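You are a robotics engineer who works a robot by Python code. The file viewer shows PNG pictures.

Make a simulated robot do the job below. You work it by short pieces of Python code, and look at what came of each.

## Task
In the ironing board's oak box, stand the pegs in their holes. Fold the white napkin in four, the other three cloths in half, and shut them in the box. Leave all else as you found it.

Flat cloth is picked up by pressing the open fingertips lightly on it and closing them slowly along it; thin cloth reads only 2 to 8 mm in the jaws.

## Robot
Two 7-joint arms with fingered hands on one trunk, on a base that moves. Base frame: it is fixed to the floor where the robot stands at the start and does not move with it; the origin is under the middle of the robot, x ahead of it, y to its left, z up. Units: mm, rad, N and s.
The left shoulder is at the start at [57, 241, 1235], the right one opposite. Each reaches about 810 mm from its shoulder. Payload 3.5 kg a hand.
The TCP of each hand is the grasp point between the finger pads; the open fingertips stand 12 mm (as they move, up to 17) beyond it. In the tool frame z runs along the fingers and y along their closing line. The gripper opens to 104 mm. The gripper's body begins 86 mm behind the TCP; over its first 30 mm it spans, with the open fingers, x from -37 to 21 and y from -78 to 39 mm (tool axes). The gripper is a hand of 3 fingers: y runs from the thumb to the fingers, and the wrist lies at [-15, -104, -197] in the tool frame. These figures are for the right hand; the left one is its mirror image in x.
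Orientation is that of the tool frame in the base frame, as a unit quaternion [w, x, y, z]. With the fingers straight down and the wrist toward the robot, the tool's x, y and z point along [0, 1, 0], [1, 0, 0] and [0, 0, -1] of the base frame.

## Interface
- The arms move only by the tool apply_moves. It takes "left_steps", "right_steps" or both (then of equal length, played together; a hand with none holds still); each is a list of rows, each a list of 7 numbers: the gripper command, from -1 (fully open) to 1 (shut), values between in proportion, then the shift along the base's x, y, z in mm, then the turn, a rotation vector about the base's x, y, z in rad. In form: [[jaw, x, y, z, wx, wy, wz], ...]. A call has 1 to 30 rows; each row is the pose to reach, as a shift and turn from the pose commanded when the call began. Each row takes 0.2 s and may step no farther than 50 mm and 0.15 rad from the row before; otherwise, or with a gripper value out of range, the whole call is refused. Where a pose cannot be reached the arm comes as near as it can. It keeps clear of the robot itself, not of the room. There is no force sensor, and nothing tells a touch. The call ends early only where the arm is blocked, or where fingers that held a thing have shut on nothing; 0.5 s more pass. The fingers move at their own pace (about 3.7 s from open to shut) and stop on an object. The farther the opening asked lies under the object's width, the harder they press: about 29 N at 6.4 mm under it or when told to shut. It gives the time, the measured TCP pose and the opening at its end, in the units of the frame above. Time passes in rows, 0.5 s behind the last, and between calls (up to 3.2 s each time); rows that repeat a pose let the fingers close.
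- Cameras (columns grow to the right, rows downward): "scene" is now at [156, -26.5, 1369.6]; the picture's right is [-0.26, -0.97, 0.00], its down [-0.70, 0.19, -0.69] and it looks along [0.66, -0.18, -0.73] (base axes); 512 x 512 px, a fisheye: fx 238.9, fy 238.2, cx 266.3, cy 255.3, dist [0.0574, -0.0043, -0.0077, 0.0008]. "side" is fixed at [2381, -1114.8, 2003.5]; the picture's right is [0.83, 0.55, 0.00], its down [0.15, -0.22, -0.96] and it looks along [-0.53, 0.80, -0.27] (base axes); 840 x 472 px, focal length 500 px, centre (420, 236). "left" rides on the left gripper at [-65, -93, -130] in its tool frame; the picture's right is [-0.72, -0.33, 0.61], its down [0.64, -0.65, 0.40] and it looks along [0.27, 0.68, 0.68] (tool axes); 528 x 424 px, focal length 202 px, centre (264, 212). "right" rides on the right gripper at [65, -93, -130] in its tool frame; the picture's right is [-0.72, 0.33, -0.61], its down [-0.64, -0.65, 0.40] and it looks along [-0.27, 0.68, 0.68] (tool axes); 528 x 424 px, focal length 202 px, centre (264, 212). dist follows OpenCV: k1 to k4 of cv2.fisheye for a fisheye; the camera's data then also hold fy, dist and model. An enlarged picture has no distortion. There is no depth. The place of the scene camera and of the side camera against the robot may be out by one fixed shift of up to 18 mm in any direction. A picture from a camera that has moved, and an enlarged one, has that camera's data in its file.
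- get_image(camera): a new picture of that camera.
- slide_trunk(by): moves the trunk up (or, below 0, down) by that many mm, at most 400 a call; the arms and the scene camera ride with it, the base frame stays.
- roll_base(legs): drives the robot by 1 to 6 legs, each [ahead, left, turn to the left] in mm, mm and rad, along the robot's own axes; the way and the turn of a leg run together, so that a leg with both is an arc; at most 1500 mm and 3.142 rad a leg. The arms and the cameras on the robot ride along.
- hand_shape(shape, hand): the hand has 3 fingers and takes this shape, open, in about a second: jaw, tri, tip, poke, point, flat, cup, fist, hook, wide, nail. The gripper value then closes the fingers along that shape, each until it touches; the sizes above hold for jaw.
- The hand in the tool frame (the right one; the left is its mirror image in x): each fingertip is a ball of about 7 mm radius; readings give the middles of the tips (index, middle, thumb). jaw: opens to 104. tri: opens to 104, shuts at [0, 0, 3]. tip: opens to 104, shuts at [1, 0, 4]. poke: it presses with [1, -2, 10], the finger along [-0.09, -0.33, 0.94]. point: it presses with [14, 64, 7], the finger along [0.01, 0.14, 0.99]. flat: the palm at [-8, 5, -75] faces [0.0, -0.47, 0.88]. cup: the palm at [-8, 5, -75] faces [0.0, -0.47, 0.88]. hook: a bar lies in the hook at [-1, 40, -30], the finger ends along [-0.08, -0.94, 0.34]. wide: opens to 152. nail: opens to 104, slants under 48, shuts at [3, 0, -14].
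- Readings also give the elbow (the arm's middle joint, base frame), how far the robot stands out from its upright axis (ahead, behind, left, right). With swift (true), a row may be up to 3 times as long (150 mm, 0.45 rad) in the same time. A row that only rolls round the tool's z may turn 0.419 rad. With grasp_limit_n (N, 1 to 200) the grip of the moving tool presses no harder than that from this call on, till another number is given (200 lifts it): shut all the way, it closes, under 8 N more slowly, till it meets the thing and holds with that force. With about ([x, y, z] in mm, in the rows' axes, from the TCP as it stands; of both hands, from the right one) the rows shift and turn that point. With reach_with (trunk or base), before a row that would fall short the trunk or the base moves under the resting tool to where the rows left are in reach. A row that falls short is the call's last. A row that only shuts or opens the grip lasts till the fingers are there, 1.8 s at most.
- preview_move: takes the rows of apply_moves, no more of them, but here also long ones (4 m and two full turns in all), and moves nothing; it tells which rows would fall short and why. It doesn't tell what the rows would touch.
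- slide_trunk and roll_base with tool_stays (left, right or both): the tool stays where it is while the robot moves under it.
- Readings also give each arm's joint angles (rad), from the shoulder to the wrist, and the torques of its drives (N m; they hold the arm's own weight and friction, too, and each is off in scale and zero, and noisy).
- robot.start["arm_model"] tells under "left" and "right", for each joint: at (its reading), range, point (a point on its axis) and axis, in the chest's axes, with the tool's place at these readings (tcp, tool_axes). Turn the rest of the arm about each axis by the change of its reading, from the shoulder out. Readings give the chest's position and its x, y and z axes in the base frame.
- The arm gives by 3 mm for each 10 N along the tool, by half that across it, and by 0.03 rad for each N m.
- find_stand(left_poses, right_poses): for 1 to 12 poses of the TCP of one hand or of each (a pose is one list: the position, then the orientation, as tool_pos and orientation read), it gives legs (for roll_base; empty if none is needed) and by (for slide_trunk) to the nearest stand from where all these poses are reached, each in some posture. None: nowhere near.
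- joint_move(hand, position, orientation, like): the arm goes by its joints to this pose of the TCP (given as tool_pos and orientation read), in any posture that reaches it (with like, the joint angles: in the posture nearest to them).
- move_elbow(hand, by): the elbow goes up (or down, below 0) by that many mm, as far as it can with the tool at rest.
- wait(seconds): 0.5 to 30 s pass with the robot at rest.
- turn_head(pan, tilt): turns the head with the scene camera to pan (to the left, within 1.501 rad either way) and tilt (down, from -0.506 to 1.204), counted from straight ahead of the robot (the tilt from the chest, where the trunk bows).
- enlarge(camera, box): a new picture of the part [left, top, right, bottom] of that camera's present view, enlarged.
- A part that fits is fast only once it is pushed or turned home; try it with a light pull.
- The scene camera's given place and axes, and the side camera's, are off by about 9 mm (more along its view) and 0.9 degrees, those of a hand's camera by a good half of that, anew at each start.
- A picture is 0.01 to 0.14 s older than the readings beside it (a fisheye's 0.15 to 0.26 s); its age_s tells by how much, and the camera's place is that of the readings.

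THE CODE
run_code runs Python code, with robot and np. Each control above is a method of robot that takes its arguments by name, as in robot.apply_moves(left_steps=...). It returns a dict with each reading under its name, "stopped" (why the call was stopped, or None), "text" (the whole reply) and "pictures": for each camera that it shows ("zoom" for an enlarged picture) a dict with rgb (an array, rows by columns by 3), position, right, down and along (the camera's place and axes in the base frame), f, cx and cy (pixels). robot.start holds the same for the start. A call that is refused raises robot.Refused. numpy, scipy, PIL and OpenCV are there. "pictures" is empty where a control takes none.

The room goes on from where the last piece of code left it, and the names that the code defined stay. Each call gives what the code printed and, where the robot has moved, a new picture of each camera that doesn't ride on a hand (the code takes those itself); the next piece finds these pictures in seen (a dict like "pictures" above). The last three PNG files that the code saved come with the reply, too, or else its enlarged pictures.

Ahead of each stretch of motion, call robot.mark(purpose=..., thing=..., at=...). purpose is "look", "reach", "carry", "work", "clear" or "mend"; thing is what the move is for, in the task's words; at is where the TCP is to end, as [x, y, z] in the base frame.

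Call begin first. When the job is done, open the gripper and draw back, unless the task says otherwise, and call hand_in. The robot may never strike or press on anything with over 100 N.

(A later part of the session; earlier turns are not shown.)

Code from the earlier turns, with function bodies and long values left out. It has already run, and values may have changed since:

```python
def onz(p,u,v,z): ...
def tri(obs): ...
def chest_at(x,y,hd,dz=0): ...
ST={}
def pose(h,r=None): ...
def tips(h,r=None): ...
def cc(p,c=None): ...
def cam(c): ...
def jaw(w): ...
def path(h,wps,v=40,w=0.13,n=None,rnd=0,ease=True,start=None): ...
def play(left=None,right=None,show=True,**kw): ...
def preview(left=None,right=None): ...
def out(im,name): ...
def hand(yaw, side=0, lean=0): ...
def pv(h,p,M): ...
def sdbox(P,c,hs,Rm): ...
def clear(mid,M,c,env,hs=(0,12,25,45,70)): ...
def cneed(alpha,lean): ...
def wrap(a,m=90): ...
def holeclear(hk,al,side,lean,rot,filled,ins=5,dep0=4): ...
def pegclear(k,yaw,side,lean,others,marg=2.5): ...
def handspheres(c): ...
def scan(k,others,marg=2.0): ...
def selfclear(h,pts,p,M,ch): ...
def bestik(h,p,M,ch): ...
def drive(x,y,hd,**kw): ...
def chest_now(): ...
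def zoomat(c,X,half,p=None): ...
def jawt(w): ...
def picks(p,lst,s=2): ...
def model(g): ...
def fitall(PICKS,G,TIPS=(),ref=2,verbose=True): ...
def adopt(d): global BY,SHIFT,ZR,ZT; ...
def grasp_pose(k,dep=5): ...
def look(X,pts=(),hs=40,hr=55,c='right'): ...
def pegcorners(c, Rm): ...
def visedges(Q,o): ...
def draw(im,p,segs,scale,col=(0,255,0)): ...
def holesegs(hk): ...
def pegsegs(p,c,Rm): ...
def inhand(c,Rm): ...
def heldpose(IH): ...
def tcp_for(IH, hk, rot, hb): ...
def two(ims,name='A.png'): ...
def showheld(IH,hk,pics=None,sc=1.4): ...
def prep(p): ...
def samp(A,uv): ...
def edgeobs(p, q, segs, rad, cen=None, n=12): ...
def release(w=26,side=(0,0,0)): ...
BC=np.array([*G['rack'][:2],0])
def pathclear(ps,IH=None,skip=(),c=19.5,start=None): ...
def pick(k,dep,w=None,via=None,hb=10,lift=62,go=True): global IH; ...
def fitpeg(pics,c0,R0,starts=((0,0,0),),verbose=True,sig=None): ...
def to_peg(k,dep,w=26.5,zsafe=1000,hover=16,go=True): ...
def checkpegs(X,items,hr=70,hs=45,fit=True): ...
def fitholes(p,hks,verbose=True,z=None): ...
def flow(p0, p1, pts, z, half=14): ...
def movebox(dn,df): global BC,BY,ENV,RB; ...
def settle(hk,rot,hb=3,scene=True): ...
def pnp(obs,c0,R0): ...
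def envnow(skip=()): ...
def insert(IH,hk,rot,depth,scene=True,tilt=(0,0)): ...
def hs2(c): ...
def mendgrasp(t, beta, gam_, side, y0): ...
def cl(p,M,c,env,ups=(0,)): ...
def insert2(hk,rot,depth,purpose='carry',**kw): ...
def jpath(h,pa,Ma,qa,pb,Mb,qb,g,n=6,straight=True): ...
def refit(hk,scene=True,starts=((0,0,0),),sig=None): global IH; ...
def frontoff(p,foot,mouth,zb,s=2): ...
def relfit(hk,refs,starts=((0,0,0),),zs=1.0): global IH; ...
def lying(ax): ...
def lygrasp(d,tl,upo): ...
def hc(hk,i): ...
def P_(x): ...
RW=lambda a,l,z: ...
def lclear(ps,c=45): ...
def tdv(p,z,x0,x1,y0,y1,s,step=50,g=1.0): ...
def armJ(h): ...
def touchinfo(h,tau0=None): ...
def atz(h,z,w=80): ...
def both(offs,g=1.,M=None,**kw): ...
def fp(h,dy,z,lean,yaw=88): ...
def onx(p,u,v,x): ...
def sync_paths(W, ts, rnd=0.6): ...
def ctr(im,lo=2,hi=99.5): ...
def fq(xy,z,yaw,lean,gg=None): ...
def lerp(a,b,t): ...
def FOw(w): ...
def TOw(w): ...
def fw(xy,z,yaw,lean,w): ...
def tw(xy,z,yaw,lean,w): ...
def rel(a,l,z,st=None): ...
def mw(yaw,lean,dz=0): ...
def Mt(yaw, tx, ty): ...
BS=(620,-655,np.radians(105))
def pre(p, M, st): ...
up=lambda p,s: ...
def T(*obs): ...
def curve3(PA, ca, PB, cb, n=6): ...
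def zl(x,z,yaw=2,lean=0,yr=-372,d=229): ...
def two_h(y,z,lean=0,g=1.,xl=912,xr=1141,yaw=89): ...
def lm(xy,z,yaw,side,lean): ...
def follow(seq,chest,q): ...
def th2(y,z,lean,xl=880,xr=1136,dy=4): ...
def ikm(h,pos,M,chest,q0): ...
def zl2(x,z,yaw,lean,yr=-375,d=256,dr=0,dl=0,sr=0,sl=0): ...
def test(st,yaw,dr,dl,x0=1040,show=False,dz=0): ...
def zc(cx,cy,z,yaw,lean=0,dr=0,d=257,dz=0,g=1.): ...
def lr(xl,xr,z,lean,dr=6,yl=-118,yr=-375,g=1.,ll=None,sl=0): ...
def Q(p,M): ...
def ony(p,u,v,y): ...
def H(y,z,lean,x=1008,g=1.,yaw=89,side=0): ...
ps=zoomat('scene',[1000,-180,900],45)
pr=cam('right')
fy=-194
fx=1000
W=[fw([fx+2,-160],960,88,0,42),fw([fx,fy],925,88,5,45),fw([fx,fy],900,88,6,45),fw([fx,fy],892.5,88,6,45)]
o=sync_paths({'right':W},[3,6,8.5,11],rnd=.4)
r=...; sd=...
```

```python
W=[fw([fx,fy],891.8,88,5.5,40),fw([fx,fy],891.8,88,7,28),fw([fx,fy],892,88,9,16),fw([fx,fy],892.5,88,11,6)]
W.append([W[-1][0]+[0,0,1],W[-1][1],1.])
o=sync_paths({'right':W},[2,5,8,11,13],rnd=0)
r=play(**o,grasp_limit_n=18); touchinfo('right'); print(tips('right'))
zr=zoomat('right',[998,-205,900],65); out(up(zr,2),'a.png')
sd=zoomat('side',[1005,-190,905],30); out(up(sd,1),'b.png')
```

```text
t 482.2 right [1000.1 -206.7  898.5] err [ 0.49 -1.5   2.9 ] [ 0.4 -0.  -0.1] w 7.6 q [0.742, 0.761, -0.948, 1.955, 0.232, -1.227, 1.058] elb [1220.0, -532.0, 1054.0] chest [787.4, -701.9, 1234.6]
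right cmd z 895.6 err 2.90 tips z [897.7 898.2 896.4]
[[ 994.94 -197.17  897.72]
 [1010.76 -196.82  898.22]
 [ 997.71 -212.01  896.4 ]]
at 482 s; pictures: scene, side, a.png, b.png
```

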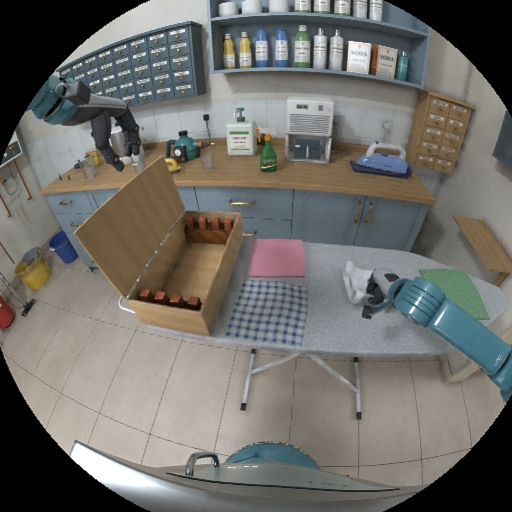

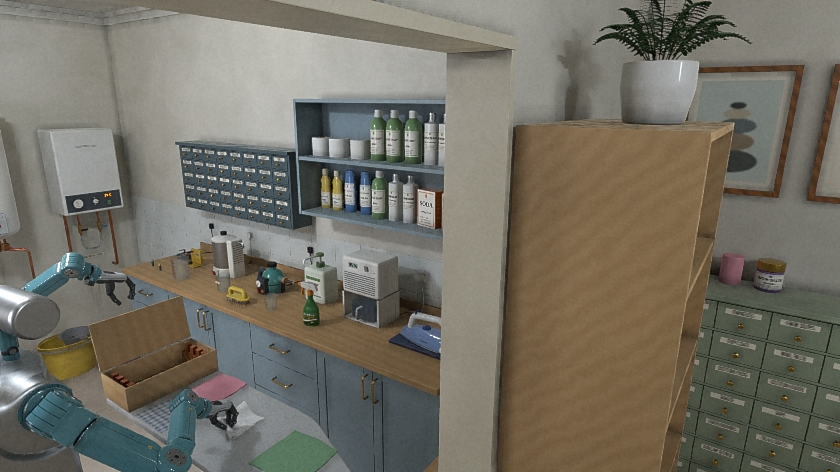

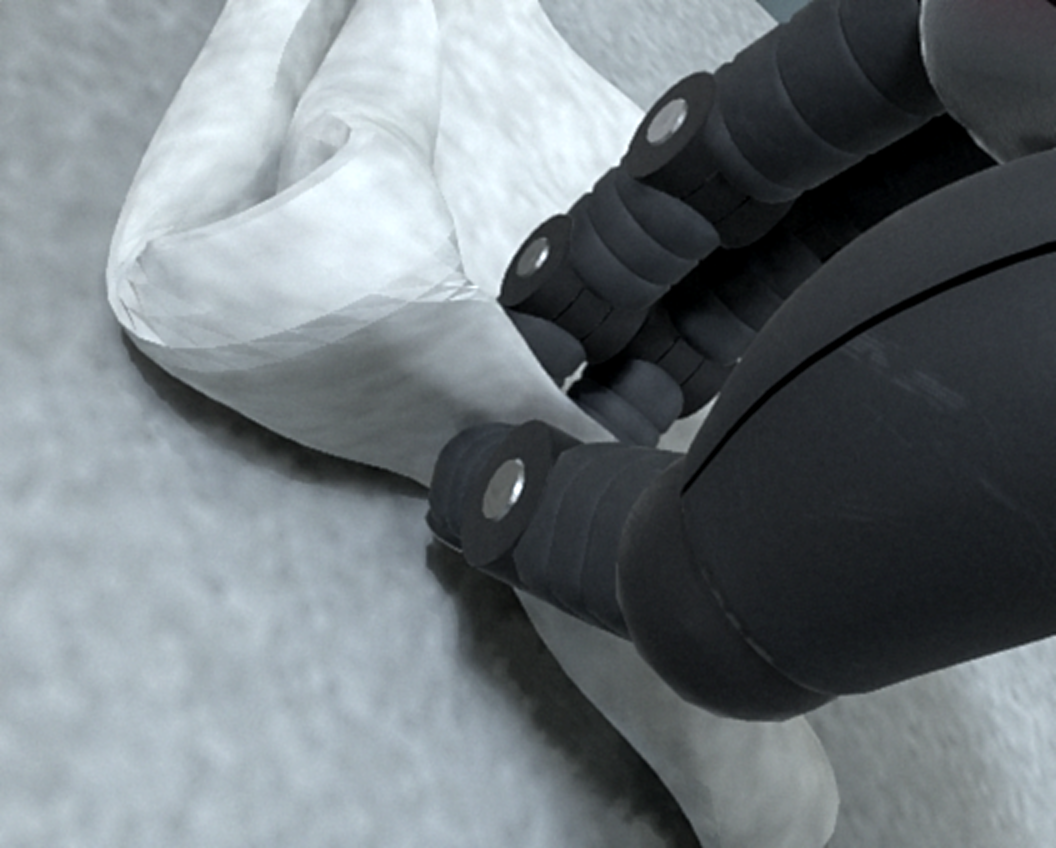

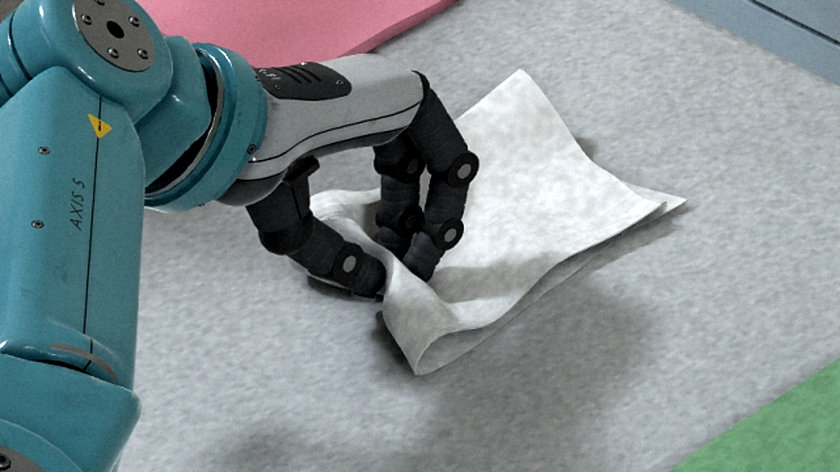

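```python
robot.mark(purpose='carry',thing='white napkin',at=[960.,-170.,1125.])
def H(y,z,lean,x=1008,g=1.,yaw=88,side=0): return [np.array([x,y,z],float),hand(yaw,side,lean),g]
W=[H(-203,925,16,1000),H(-185,990,24,998),H(-170,1060,25,985),H(-165,1125,25,960)]
o=sync_paths({'right':W},[3,6,9,12],rnd=.7)
r=preview(**o)
if 'every row' in r['text']:
    r=play(**o)
    zr=zoomat('right',[960,-140,1070],110); out(up(zr,2),'a.png')
    sd=zoomat('side',[960,-150,1070],32); out(up(sd,1),'b.png')
    ps=zoomat('scene',[960,-150,1070],45); out(up(ps,2),'c.png')
```

```text
every row is in reach
right fingertips at the last pose, as now bent (base frame): [[954.0, -158.0, 1127.0], [970.0, -157.0, 1127.0], [958.0, -172.0, 1122.0]]
t 485.1 right [ 960.  -167.2 1126.1] err [ 0.  -2.2  1.1] [ 0.1 -0.3 -0.1] w 6.4 q [1.148, 0.611, -0.827, 2.079, 0.349, -1.599, 0.948] elb [1186.0, -451.0, 1119.0] chest [787.5, -701.7, 1235.0]
at 486 s; pictures: scene, side, a.png, b.png, c.png
```

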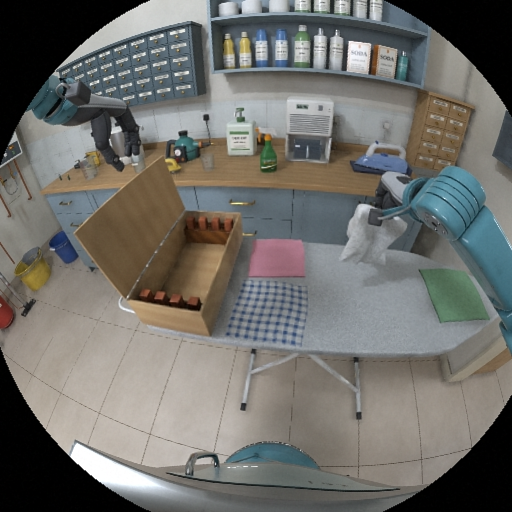

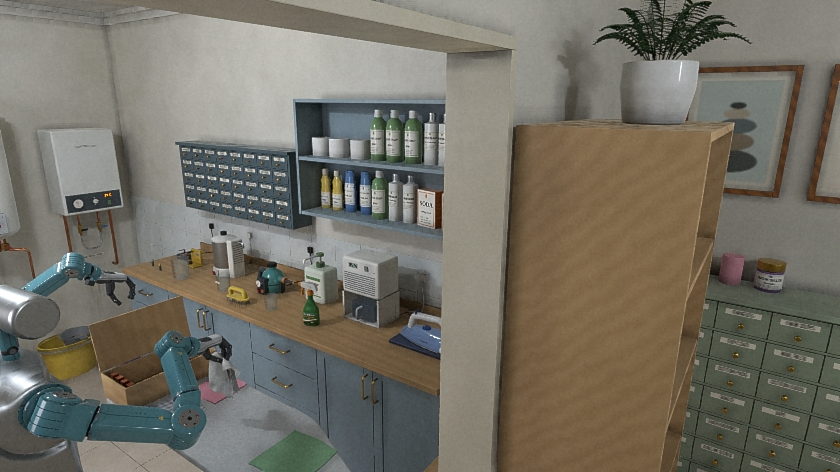

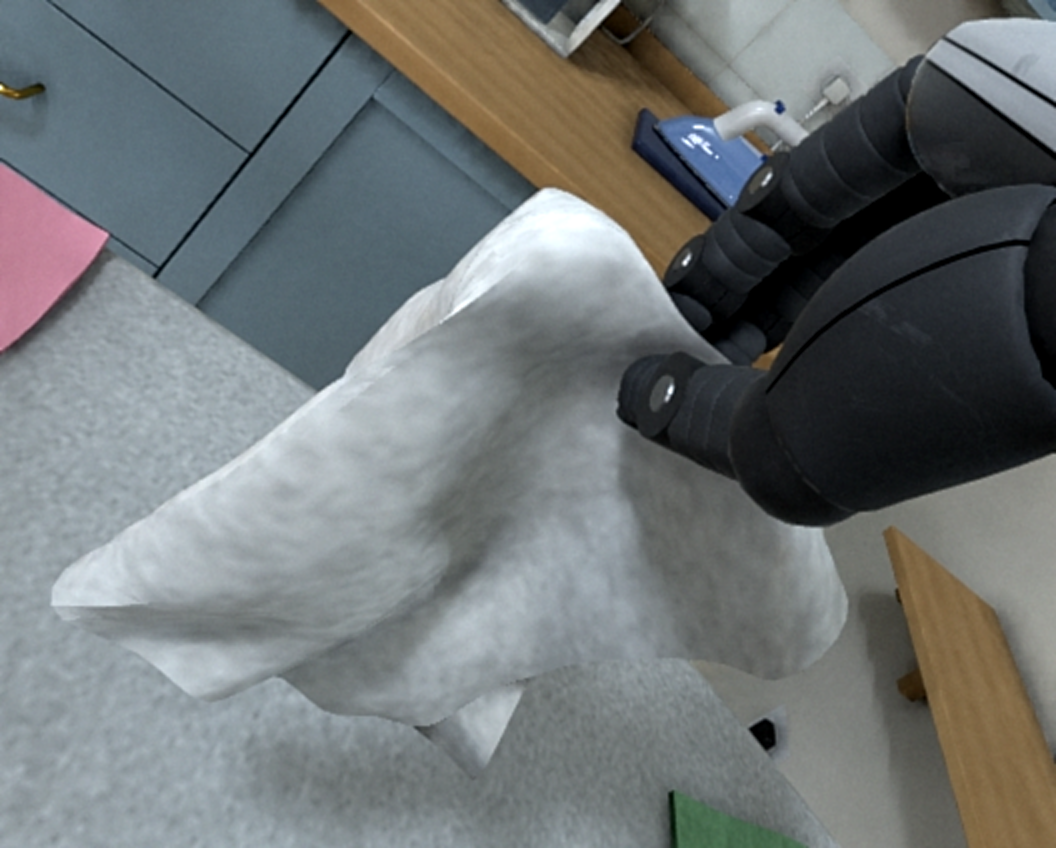

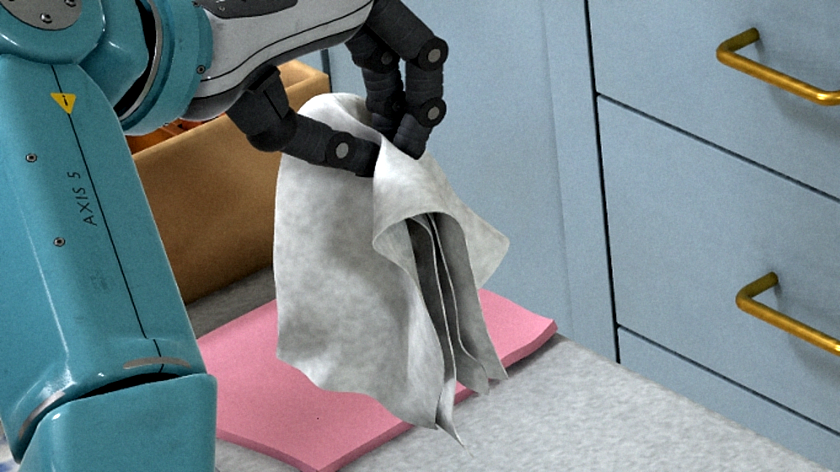

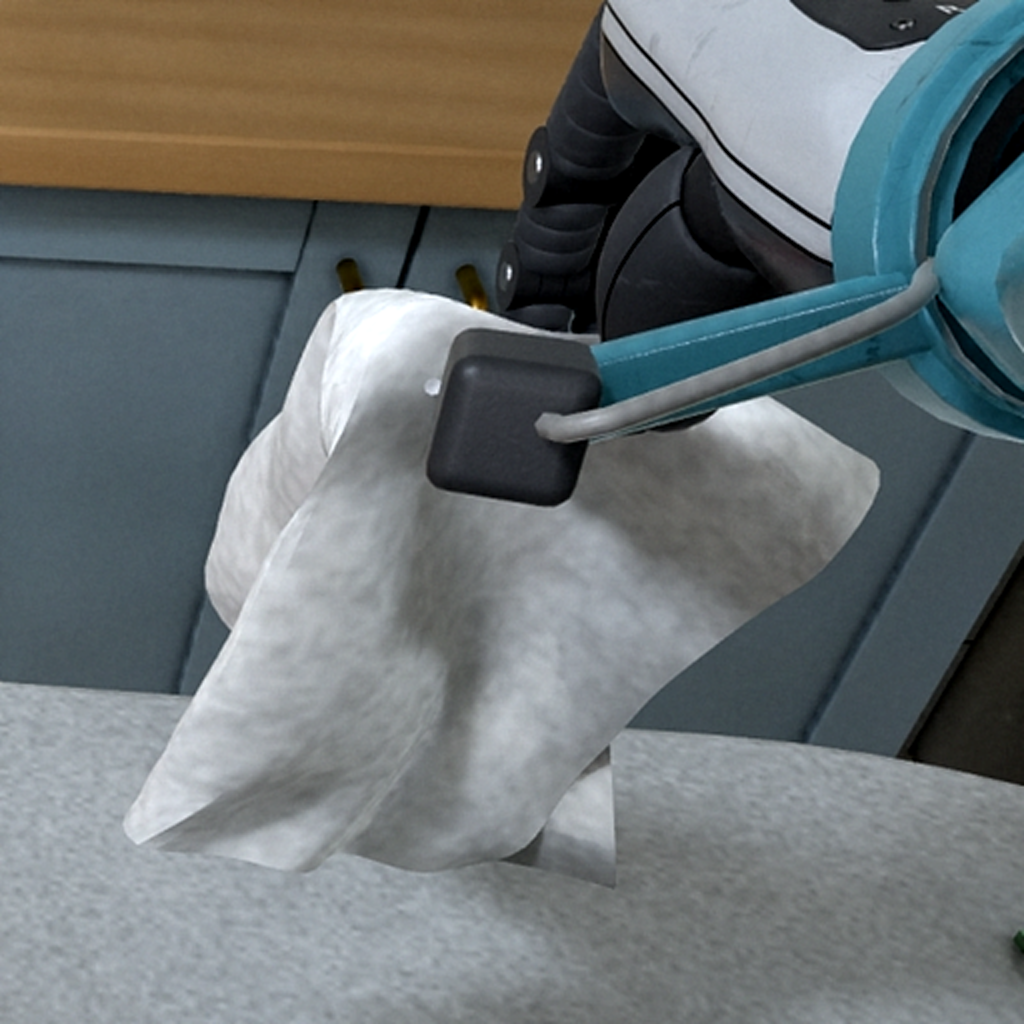

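```python
T=pose('right')[0]
for n,obs in {'lowhalf fold end':[(cc(ps),62.5,415),(cc(zr),26.5,301.5),(cc(sd),277,355)],'inner corner':[(cc(ps),307,443),(cc(zr),239,389.5),(cc(sd),471,453)],
  'tophalf fold end':[(cc(ps),105,300),(cc(sd),508,245)],'spine R':[(cc(ps),439,240),(cc(zr),423,305),(cc(sd),373,243)],'spine L':[(cc(ps),172,150),(cc(zr),272,95),(cc(sd),315,98)],'outer corner':[(cc(zr),208,363),(cc(sd),437,428),(cc(ps),252,431)]}.items():
    X,e=tri(obs); print(n,(X-T).round(0),e.round(0))
print(BS,BC,[ (np.round(e[0]),np.round(e[2]) if len(e)>2 else 0) for e in envnow()][:20])
```

```text
lowhalf fold end [ -65.  -22. -122.] [3. 3. 1.]
inner corner [  57.   -7. -140.] [1. 1. 0.]
tophalf fold end [ -33.   83. -115.] [10. 10.]
spine R [ 51. -35.  -6.] [ 4.  7. 10.]
spine L [-46.   1.  12.] [1. 1. 2.]
outer corner [  31.   -5. -136.] [2. 0. 2.]
(620, -655, np.float64(1.8325957145940461)) [ 525.96 -151.15    0.  ] [(array([ 436., -148.,  928.]), array([[ 1.,  0.,  0.],
       [-0.,  1.,  0.],
       [ 0.,  0.,  1.]])), (array([ 616., -154.,  928.]), array([[ 1.,  0.,  0.],
       [-0.,  1.,  0.],
       [ 0.,  0.,  1.]])), (array([532.,  30., 928.]), array([[ 1.,  0.,  0.],
       [-0.,  1.,  0.],
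       [ 0.,  0.,  1.]])), (array([ 520., -332.,  928.]), array([[ 1.,  0.,  0.],
       [-0.,  1.,  0.],
       [ 0.,  0.,  1.]])), (array([531.,   3., 912.]), array([[ 1.,  0.,  0.],
       [-0.,  1.,  0.],
       [ 0.,  0.,  1.]])), (array([ 521., -306.,  912.]), array([[ 1.,  0.,  0.],
       [-0.,  1.,  0.],
       [ 0.,  0.,  1.]])), (array([ 416., -147., 1076.]), array([[-0.,  0., -1.],
       [ 0.,  1.,  0.],
       [ 1.,  0., -0.]])), (array([ 583., -304.,  946.]), array([[ 1.,  0.,  0.],
       [-0.,  1., -0.],
       [-0.,  0.,  1.]])), (array([594.,  -3., 946.]), array([[ 1.,  0.,  0.],
       [-0.,  1., -0.],
       [-0.,  0.,  1.]])), (array([ 542., -303.,  946.]), array([[ 1.,  0.,  0.],
       [-0.,  1., -0.],
       [-0.,  0.,  1.]])), (array([ 500., -301.,  946.]), array([[ 1.,  0.,  0.],
       [-0.,  1., -0.],
       [-0.,  0.,  1.]])), (array([ 457., -301.,  946.]), array([[ 1.,  0.,  0.],
       [-0.,  1., -0.],
       [-0.,  0.,  1.]])), (array([468.,   1., 946.]), array([[ 1.,  0.,  0.],
       [-0.,  1., -0.],
       [-0.,  0.,  1.]])), (array([510.,  -0., 946.]), array([[ 1.,  0.,  0.],
       [-0.,  1., -0.],
       [-0.,  0.,  1.]])), (array([552.,  -2., 946.]), array([[ 1.,  0.,  0.],
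       [-0.,  1., -0.],
       [-0.,  0.,  1.]]))]
at 486 s; pictures: none, as the robot has not moved
```

```python
for y in (-240,-248,-256):
    for lean in (0,6,12,18):
        p=H(y,903,lean,530,side=0); 
        S=handspheres(12); S2=handspheres(22)
        c=[min((sdbox(s[:,:3]@p[1].T+p[0],*e)-s[:,3]).min() for e in envnow()) for s in(S,S2)]
        print(y,lean,np.round(c,0),end=' | ')
    print()
ST3=(660,-655,np.radians(100))
W=[H(-90,1135,25,600),H(-92,1095,25,535),H(-100,1040,25,533),H(-125,1012,24,532),H(-190,960,18,531),H(-248,905,6,530)]
pathclear(path('right',W[1:],start=W[0]),c=11,start=W[0])
q={'right':np.array(ST['right_joint angles'])}; follow([{'right':w} for w in W],chest_at(*ST3),q)
```

```text
-240 0 [ 2. -8.] | -240 6 [ -4. -11.] | -240 12 [ -9. -14.] | -240 18 [-13. -17.] | 
-248 0 [ -6. -12.] | -248 6 [ -9. -15.] | -248 12 [-13. -19.] | -248 18 [-16. -24.] | 
-256 0 [-10. -18.] | -256 6 [-13. -22.] | -256 12 [-17. -25.] | -256 18 [-21. -27.] | 
clear hand [98. 63. 35. 27. 22. 19. 17. 15. -0. -8.] min -8.4
 r [ 1.58  0.25 -1.35  1.82  0.41 -1.84  1.47] e0/0.00 elb [ 883. -255. 1213.]
 r [ 1.53  0.05 -1.43  1.59  0.33 -1.78  1.53] e0/0.00 elb [ 822. -263. 1196.]
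 r [ 1.44  0.05 -1.51  1.59  0.26 -1.74  1.61] e0/0.00 elb [ 821. -269. 1167.]
 r [ 1.39  0.04 -1.55  1.64  0.23 -1.79  1.66] e0/0.00 elb [ 819. -274. 1150.]
 r [ 1.27  0.01 -1.59  1.73  0.23 -1.88  1.75] e0/0.00 elb [ 813. -288. 1116.]
 r [ 1.14 -0.   -1.58  1.74  0.31 -1.88  1.79] e0/0.00 elb [ 812. -306. 1082.]
at 486 s; pictures: none, as the robot has not moved
```

```python
for y in (-212,-220,-228):
    for lean in (0,5,10):
        p=H(y,906,lean,528,side=0); 
        c=[min((sdbox(s[:,:3]@p[1].T+p[0],*e)-s[:,3]).min() for e in envnow()) for s in(handspheres(11),handspheres(20))]
        print(y,lean,np.round(c,0),end=' | ')
    print()
robot.mark(purpose='carry',thing='white napkin',at=[728.,-64.,1126.])
r=drive(*ST3)
ps=zoomat('scene',[600,-130,980],95); out(up(ps,2),'c.png')
```

```text
-212 0 [11. 11.] | -212 5 [9. 9.] | -212 10 [8. 8.] | 
-220 0 [11. 11.] | -220 5 [10.  9.] | -220 10 [9. 4.] | 
-228 0 [12.  7.] | -228 5 [9. 2.] | -228 10 [ 3. -3.] | 
t 487.8 stopped None base [660.4, -659.9, 1.745]
  left [281.7, -215.6, 1265.4] [-0.007, -0.087, 0.991, 0.104] w 28.1 q [1.854, 1.073, -1.049, 1.969, 1.255, -1.602, 0.81] elb [136.0, -528.0, 1276.0]
  right [726.8, -63.9, 1125.8] [-0.013, -0.07, 0.973, 0.218] w 6.4 q [1.147, 0.613, -0.827, 2.079, 0.349, -1.597, 0.948] elb [1000.0, -303.0, 1119.0]
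at 489 s; pictures: scene, side, c.png
```

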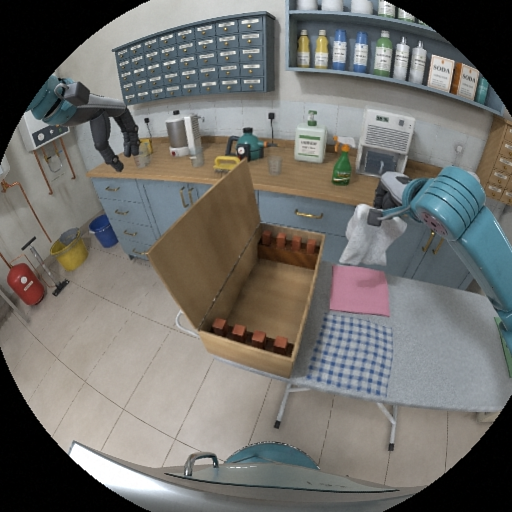

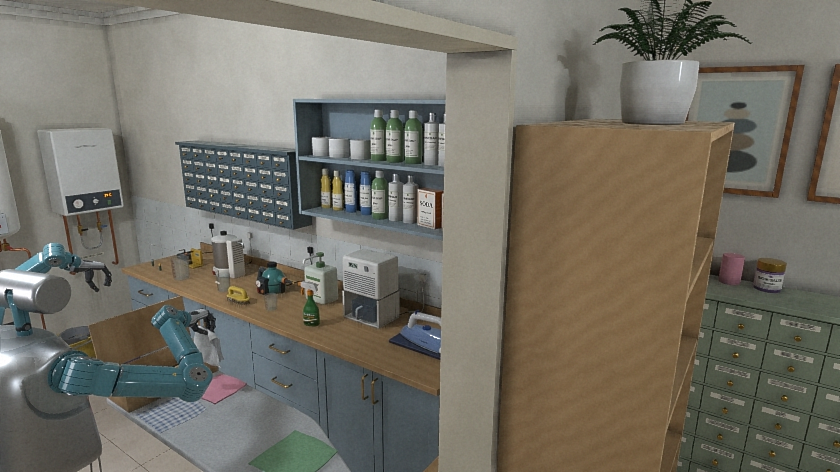

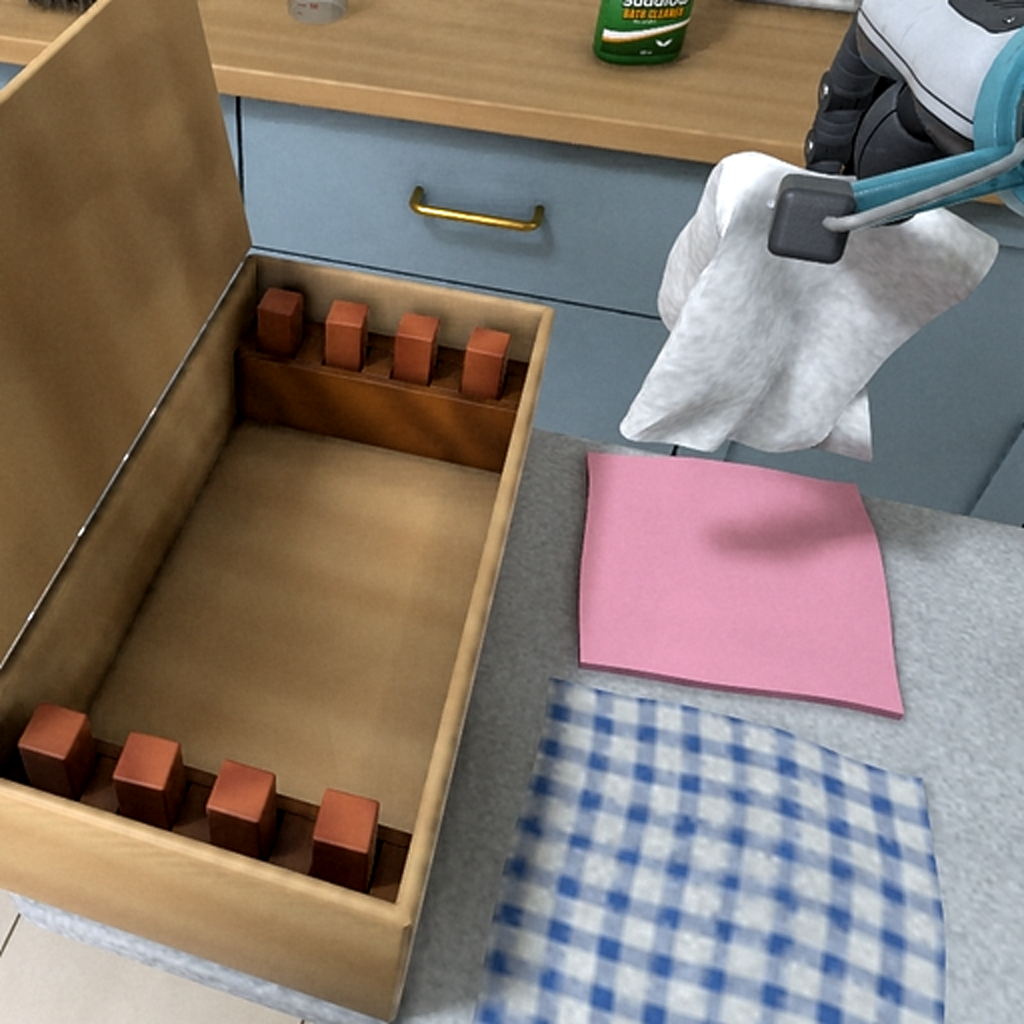

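```python
print(onz(cc(ps),276.5,154,977).round(0),onz(cc(ps),205,458.5,977).round(0))
robot.mark(purpose='carry',thing='white napkin',at=[530.,-70.,1036.])
W=[H(-82,1140,25,660,yaw=94),H(-105,1140,25,560,yaw=89),H(-110,1110,25,532),H(-106,1062,26,530),H(-72,1036,29,531)]
ps_=path('right',W,v=38,rnd=.7); pathclear(ps_,c=11)
r=preview(right=ps_)
if 'every row' in r['text']:
    r=play(right=ps_)
    zr=zoomat('right',[530,-60,950],100); out(up(zr,2),'a.png')
    ps=zoomat('scene',[530,-100,950],60); out(up(ps,2),'c.png')
```

```text
[626.  28. 977.] [ 613. -336.  977.]
clear hand [165. 155. 150. 135.  99.  65.  39.  28.  22.  20.] min 20.4
every row is in reach
right fingertips at the last pose, as now bent (base frame): [[526.0, -63.0, 1037.0], [542.0, -64.0, 1038.0], [530.0, -78.0, 1032.0]]
t 492.9 right [ 530.6  -72.7 1036.7] err [-0.4 -0.7  0.7] [-0.1  0.2  0.2] w 6.4 q [1.196, -0.003, -1.241, 1.499, -0.106, -1.662, 1.333] elb [812.0, -297.0, 1102.0] chest [652.6, -621.0, 1235.4]
at 494 s; pictures: scene, side, a.png, c.png
```

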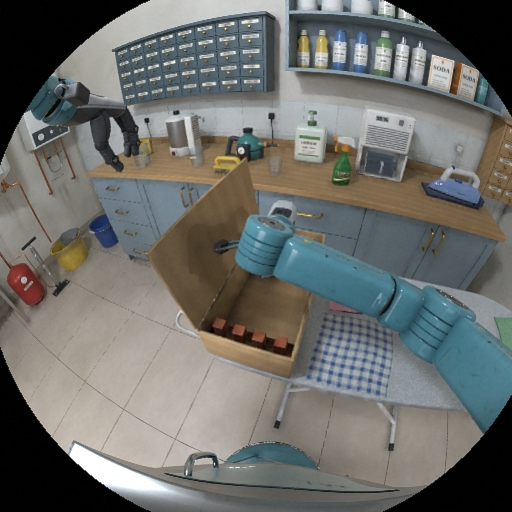

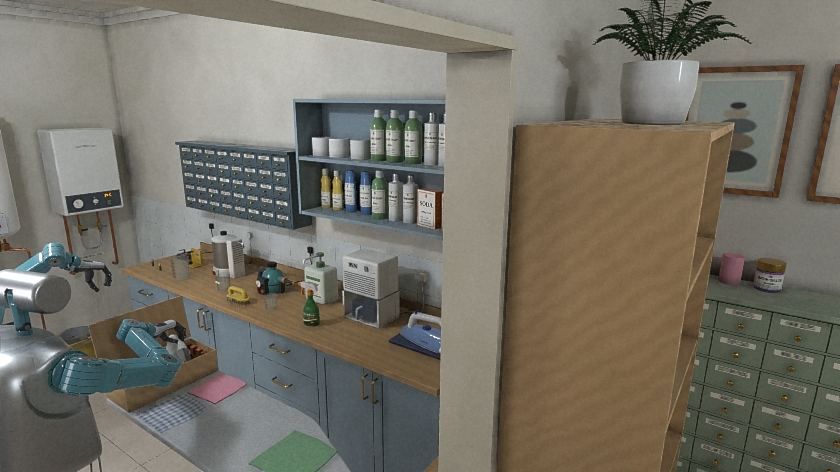

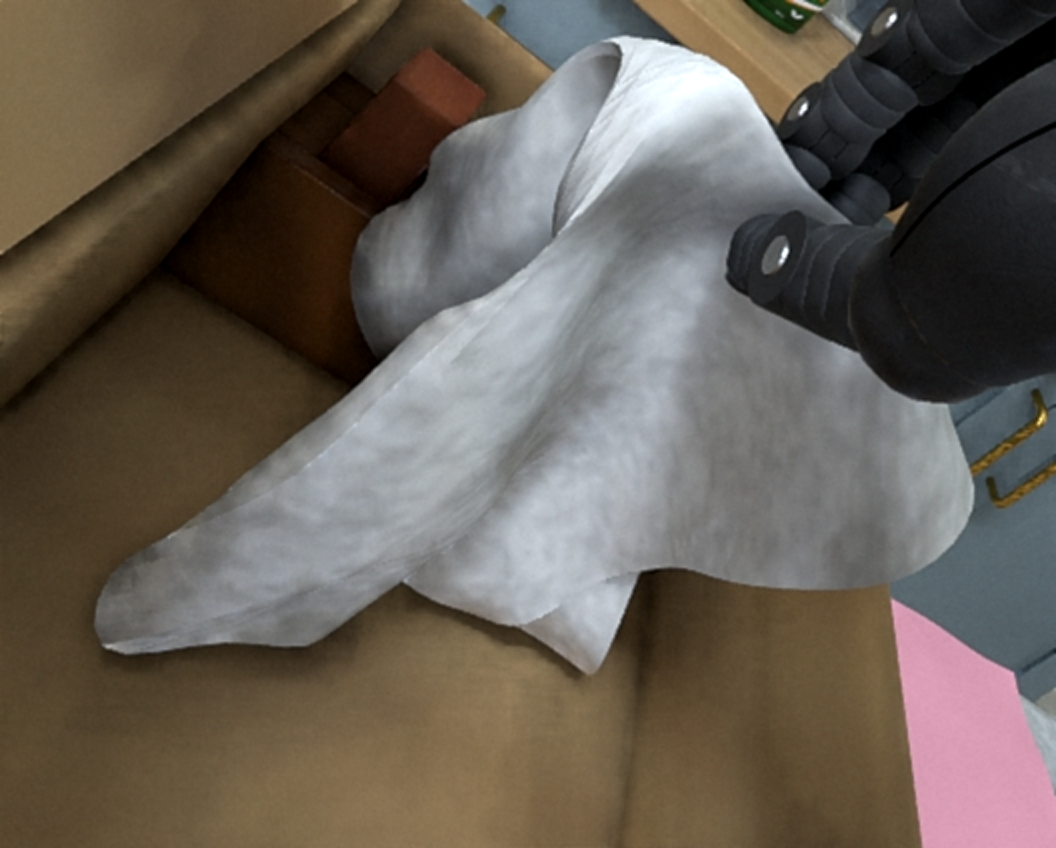

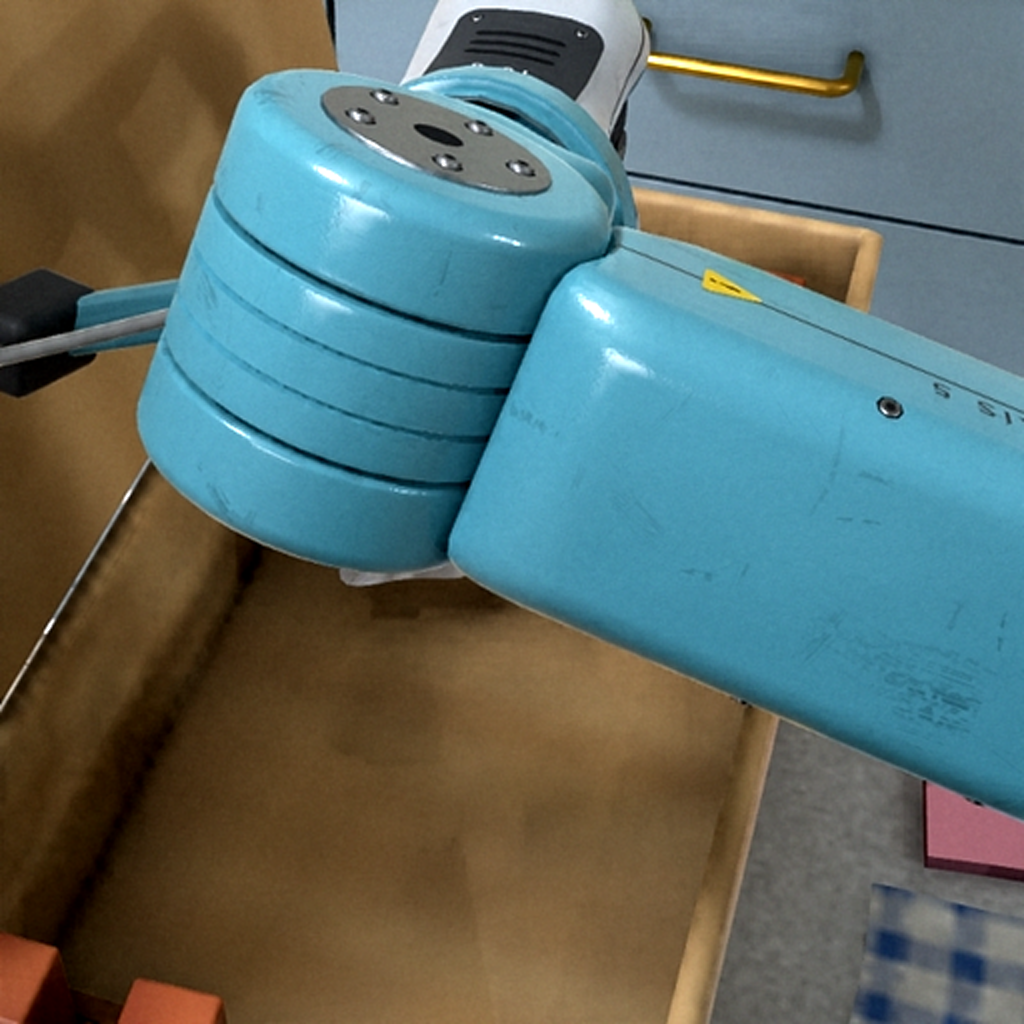

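```python
print(tri([(cc(ps),172.5,289),(cc(zr),53.5,324)]))
for u,v in[(107,648),(308,646),(520,627),(592,672)]: print([onz(cc(zr),u/2,v/2,z).round(0) for z in(890,900,910)])
```

```text
(array([ 482.86, -113.44,  916.25]), array([0.23, 0.23]))
[array([ 486., -100.,  890.]), array([ 485., -105.,  900.]), array([ 484., -110.,  910.])]
[array([522., -85., 890.]), array([519., -91., 900.]), array([516., -97., 910.])]
[array([573., -60., 890.]), array([567., -67., 900.]), array([562., -74., 910.])]
[array([597., -62., 890.]), array([591., -69., 900.]), array([584., -76., 910.])]
at 494 s; pictures: none, as the robot has not moved
```

```python
robot.mark(purpose='carry',thing='white napkin',at=[528.,-224.,907.])
W=[H(-88,1020,33,531),H(-108,1004,35,531),H(-140,997,35,530),H(-178,985,33,529)]
ps_=path('right',W,v=16,rnd=.7); pathclear(ps_,c=11)
r=preview(right=ps_)
if 'every row' in r['text']:
    r=play(right=ps_)
    zr=zoomat('right',[530,-130,930],110); out(up(zr,2),'a.png')
    sd=zoomat('side',[530,-130,950],30); out(up(sd,1),'b.png')
```

```text
clear hand [20. 17. 15. 14. 13. 12. 12. 12. 11. 11.] min 11.3
every row is in reach
right fingertips at the last pose, as now bent (base frame): [[524.0, -169.0, 987.0], [540.0, -170.0, 987.0], [528.0, -183.0, 981.0]]
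t 496.2 right [ 528.8 -179.4  985.2] err [-0.2 -1.4  0.2] [-0.   0.3  0.2] w 6.4 q [1.028, -0.019, -1.454, 1.742, -0.33, -1.909, 1.471] elb [811.0, -327.0, 1053.0] chest [652.5, -620.6, 1234.4]
at 496 s; pictures: scene, side, a.png, b.png
```

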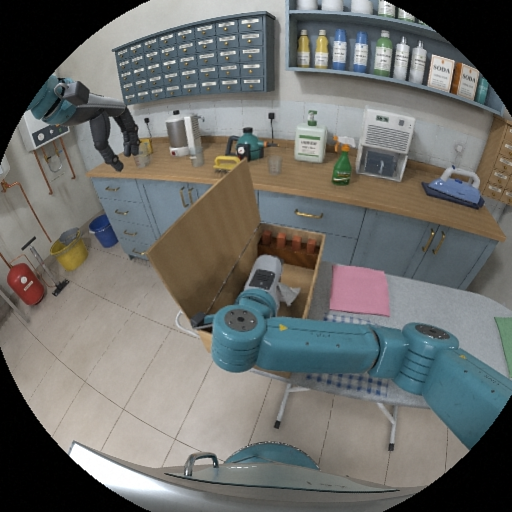

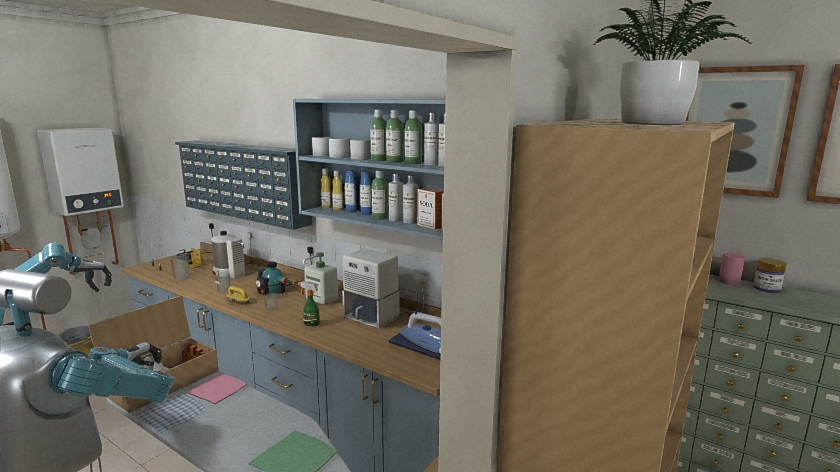

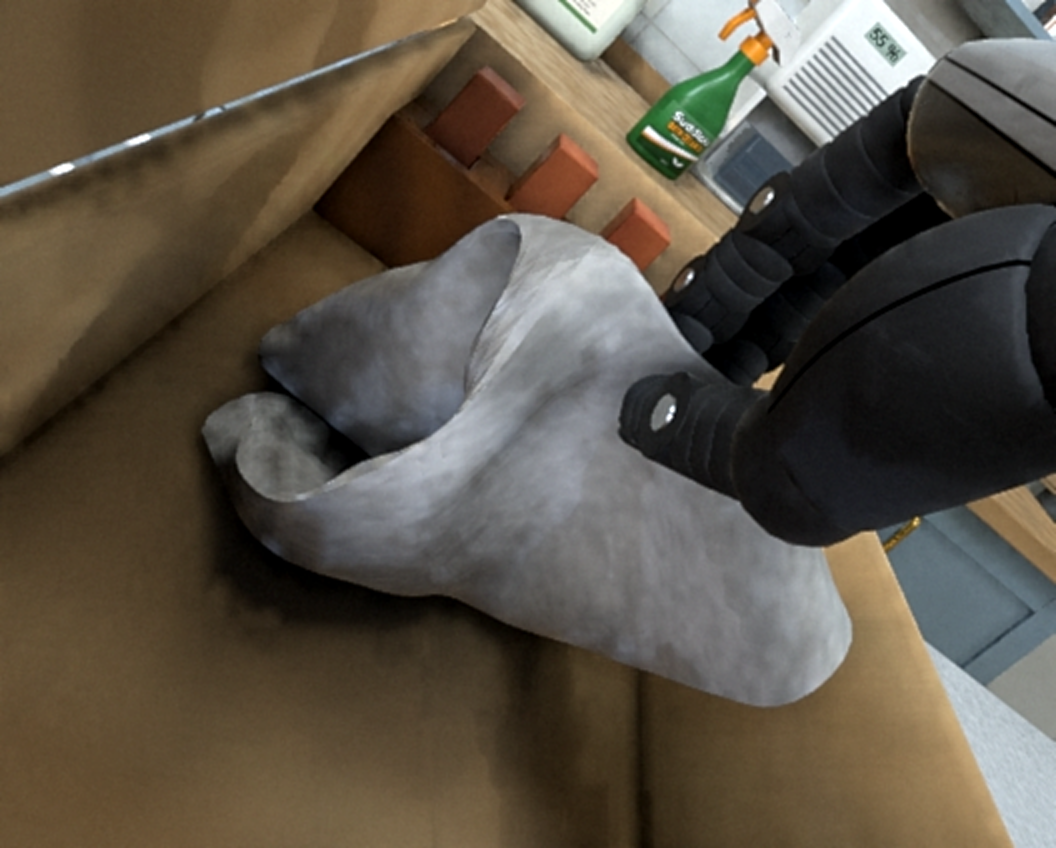

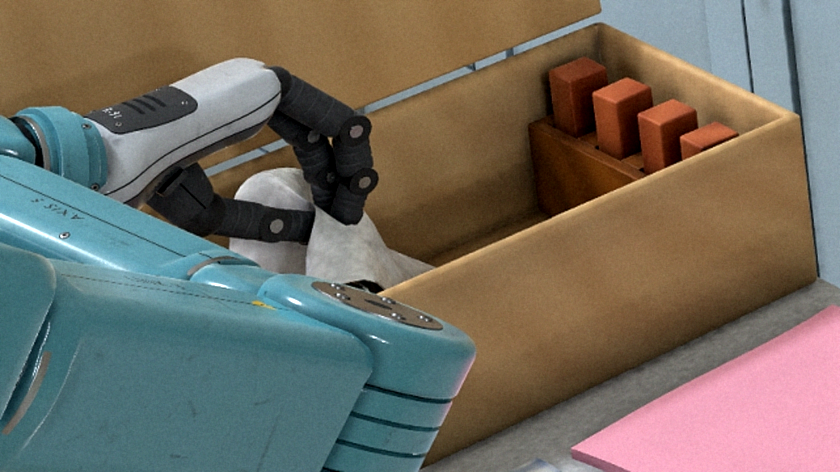

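```python
for u,v in[(205,430),(262,355),(290,560),(440,597)]: print([onz(cc(zr),u/2,v/2,z).round(0) for z in(890,905,920)])
for z in (912,922,932,942):
  for y in (-232,-242,-252):
    for lean in (-4,4):
        p=H(y,z,lean,528,side=0); 
        c=[min((sdbox(s[:,:3]@p[1].T+p[0],*e)-s[:,3]).min() for e in envnow()) for s in(handspheres(11),handspheres(19))]
        print(z,y,lean,np.round(c,0),end=' | ')
  print()
```

```text
[array([ 463., -151.,  890.]), array([ 463., -168.,  905.]), array([ 462., -185.,  920.])]
[array([ 463., -115.,  890.]), array([ 462., -135.,  905.]), array([ 462., -156.,  920.])]
[array([ 497., -172.,  890.]), array([ 493., -187.,  905.]), array([ 489., -202.,  920.])]
[array([ 537., -158.,  890.]), array([ 529., -174.,  905.]), array([ 521., -191.,  920.])]
912 -232 -4 [14.  9.] | 912 -232 4 [10.  3.] | 912 -242 -4 [ 7. -1.] | 912 -242 4 [ 1. -5.] | 912 -252 -4 [-3. -9.] | 912 -252 4 [ -7. -12.] | 
922 -232 -4 [16. 12.] | 922 -232 4 [12.  7.] | 922 -242 -4 [10.  2.] | 922 -242 4 [ 4. -1.] | 922 -252 -4 [ 0. -6.] | 922 -252 4 [ -3. -10.] | 
932 -232 -4 [17. 15.] | 932 -232 4 [15.  8.] | 932 -242 -4 [13.  6.] | 932 -242 4 [ 6. -1.] | 932 -252 -4 [ 4. -3.] | 932 -252 4 [-2. -5.] | 
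942 -232 -4 [19. 18.] | 942 -232 4 [17. 11.] | 942 -242 -4 [16.  8.] | 942 -242 4 [10.  3.] | 942 -252 -4 [ 6. -1.] | 942 -252 4 [ 1. -4.] |
at 496 s; pictures: none, as the robot has not moved
```

```python
W=[H(-212,985,28,529),H(-242,980,18,528),H(-241,952,5,528),H(-231,926,4,528),H(-220,909,5,528)]
ps_=path('right',W,v=16,w=.09,rnd=.6); pathclear(ps_,c=11)
r=preview(right=ps_)
q={'right':np.array(ST['right_joint angles'])}; follow([{'right':w} for w in W],chest_now(),q)
if 'every row' in r['text']:
    r=play(right=ps_)
    zr=zoomat('right',[530,-170,900],120); out(up(zr,2),'a.png')
    ps=zoomat('scene',[530,-150,900],50); out(up(ps,2),'c.png')
```

```text
clear hand [12. 16. 23. 30. 24. 18. 15. 14. 13. 14. 11. 10.] min 10.3
every row is in reach
right fingertips at the last pose, as now bent (base frame): [[523.0, -212.0, 906.0], [539.0, -212.0, 907.0], [527.0, -227.0, 908.0]]
 r [ 1.   -0.05 -1.43  1.81 -0.29 -2.    1.44] e0/0.00 elb [ 803. -334. 1048.]
 r [ 0.75 -0.15 -1.19  1.86 -0.44 -2.01  1.16] e0/0.00 elb [ 784. -388. 1004.]
 r [ 0.72 -0.17 -1.04  1.78 -0.27 -1.99  1.11] e0/0.00 elb [ 780. -395. 1001.]
 r [ 0.7  -0.15 -1.04  1.72 -0.26 -1.9   1.13] e0/0.00 elb [ 787. -398.  996.]
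 r [ 0.69 -0.13 -1.04  1.67 -0.27 -1.83  1.15] e0/0.00 elb [ 792. -399.  993.]
t 499.3 right [ 528.3 -221.   910.1] err [ 0.3 -1.   1.1] [0.  0.2 0.2] w 5.8 q [0.901, -0.033, -1.258, 1.679, 0.017, -1.861, 1.415] elb [811.0, -349.0, 1029.0] chest [652.6, -621.0, 1235.3]
at 499 s; pictures: scene, side, a.png, c.png
```

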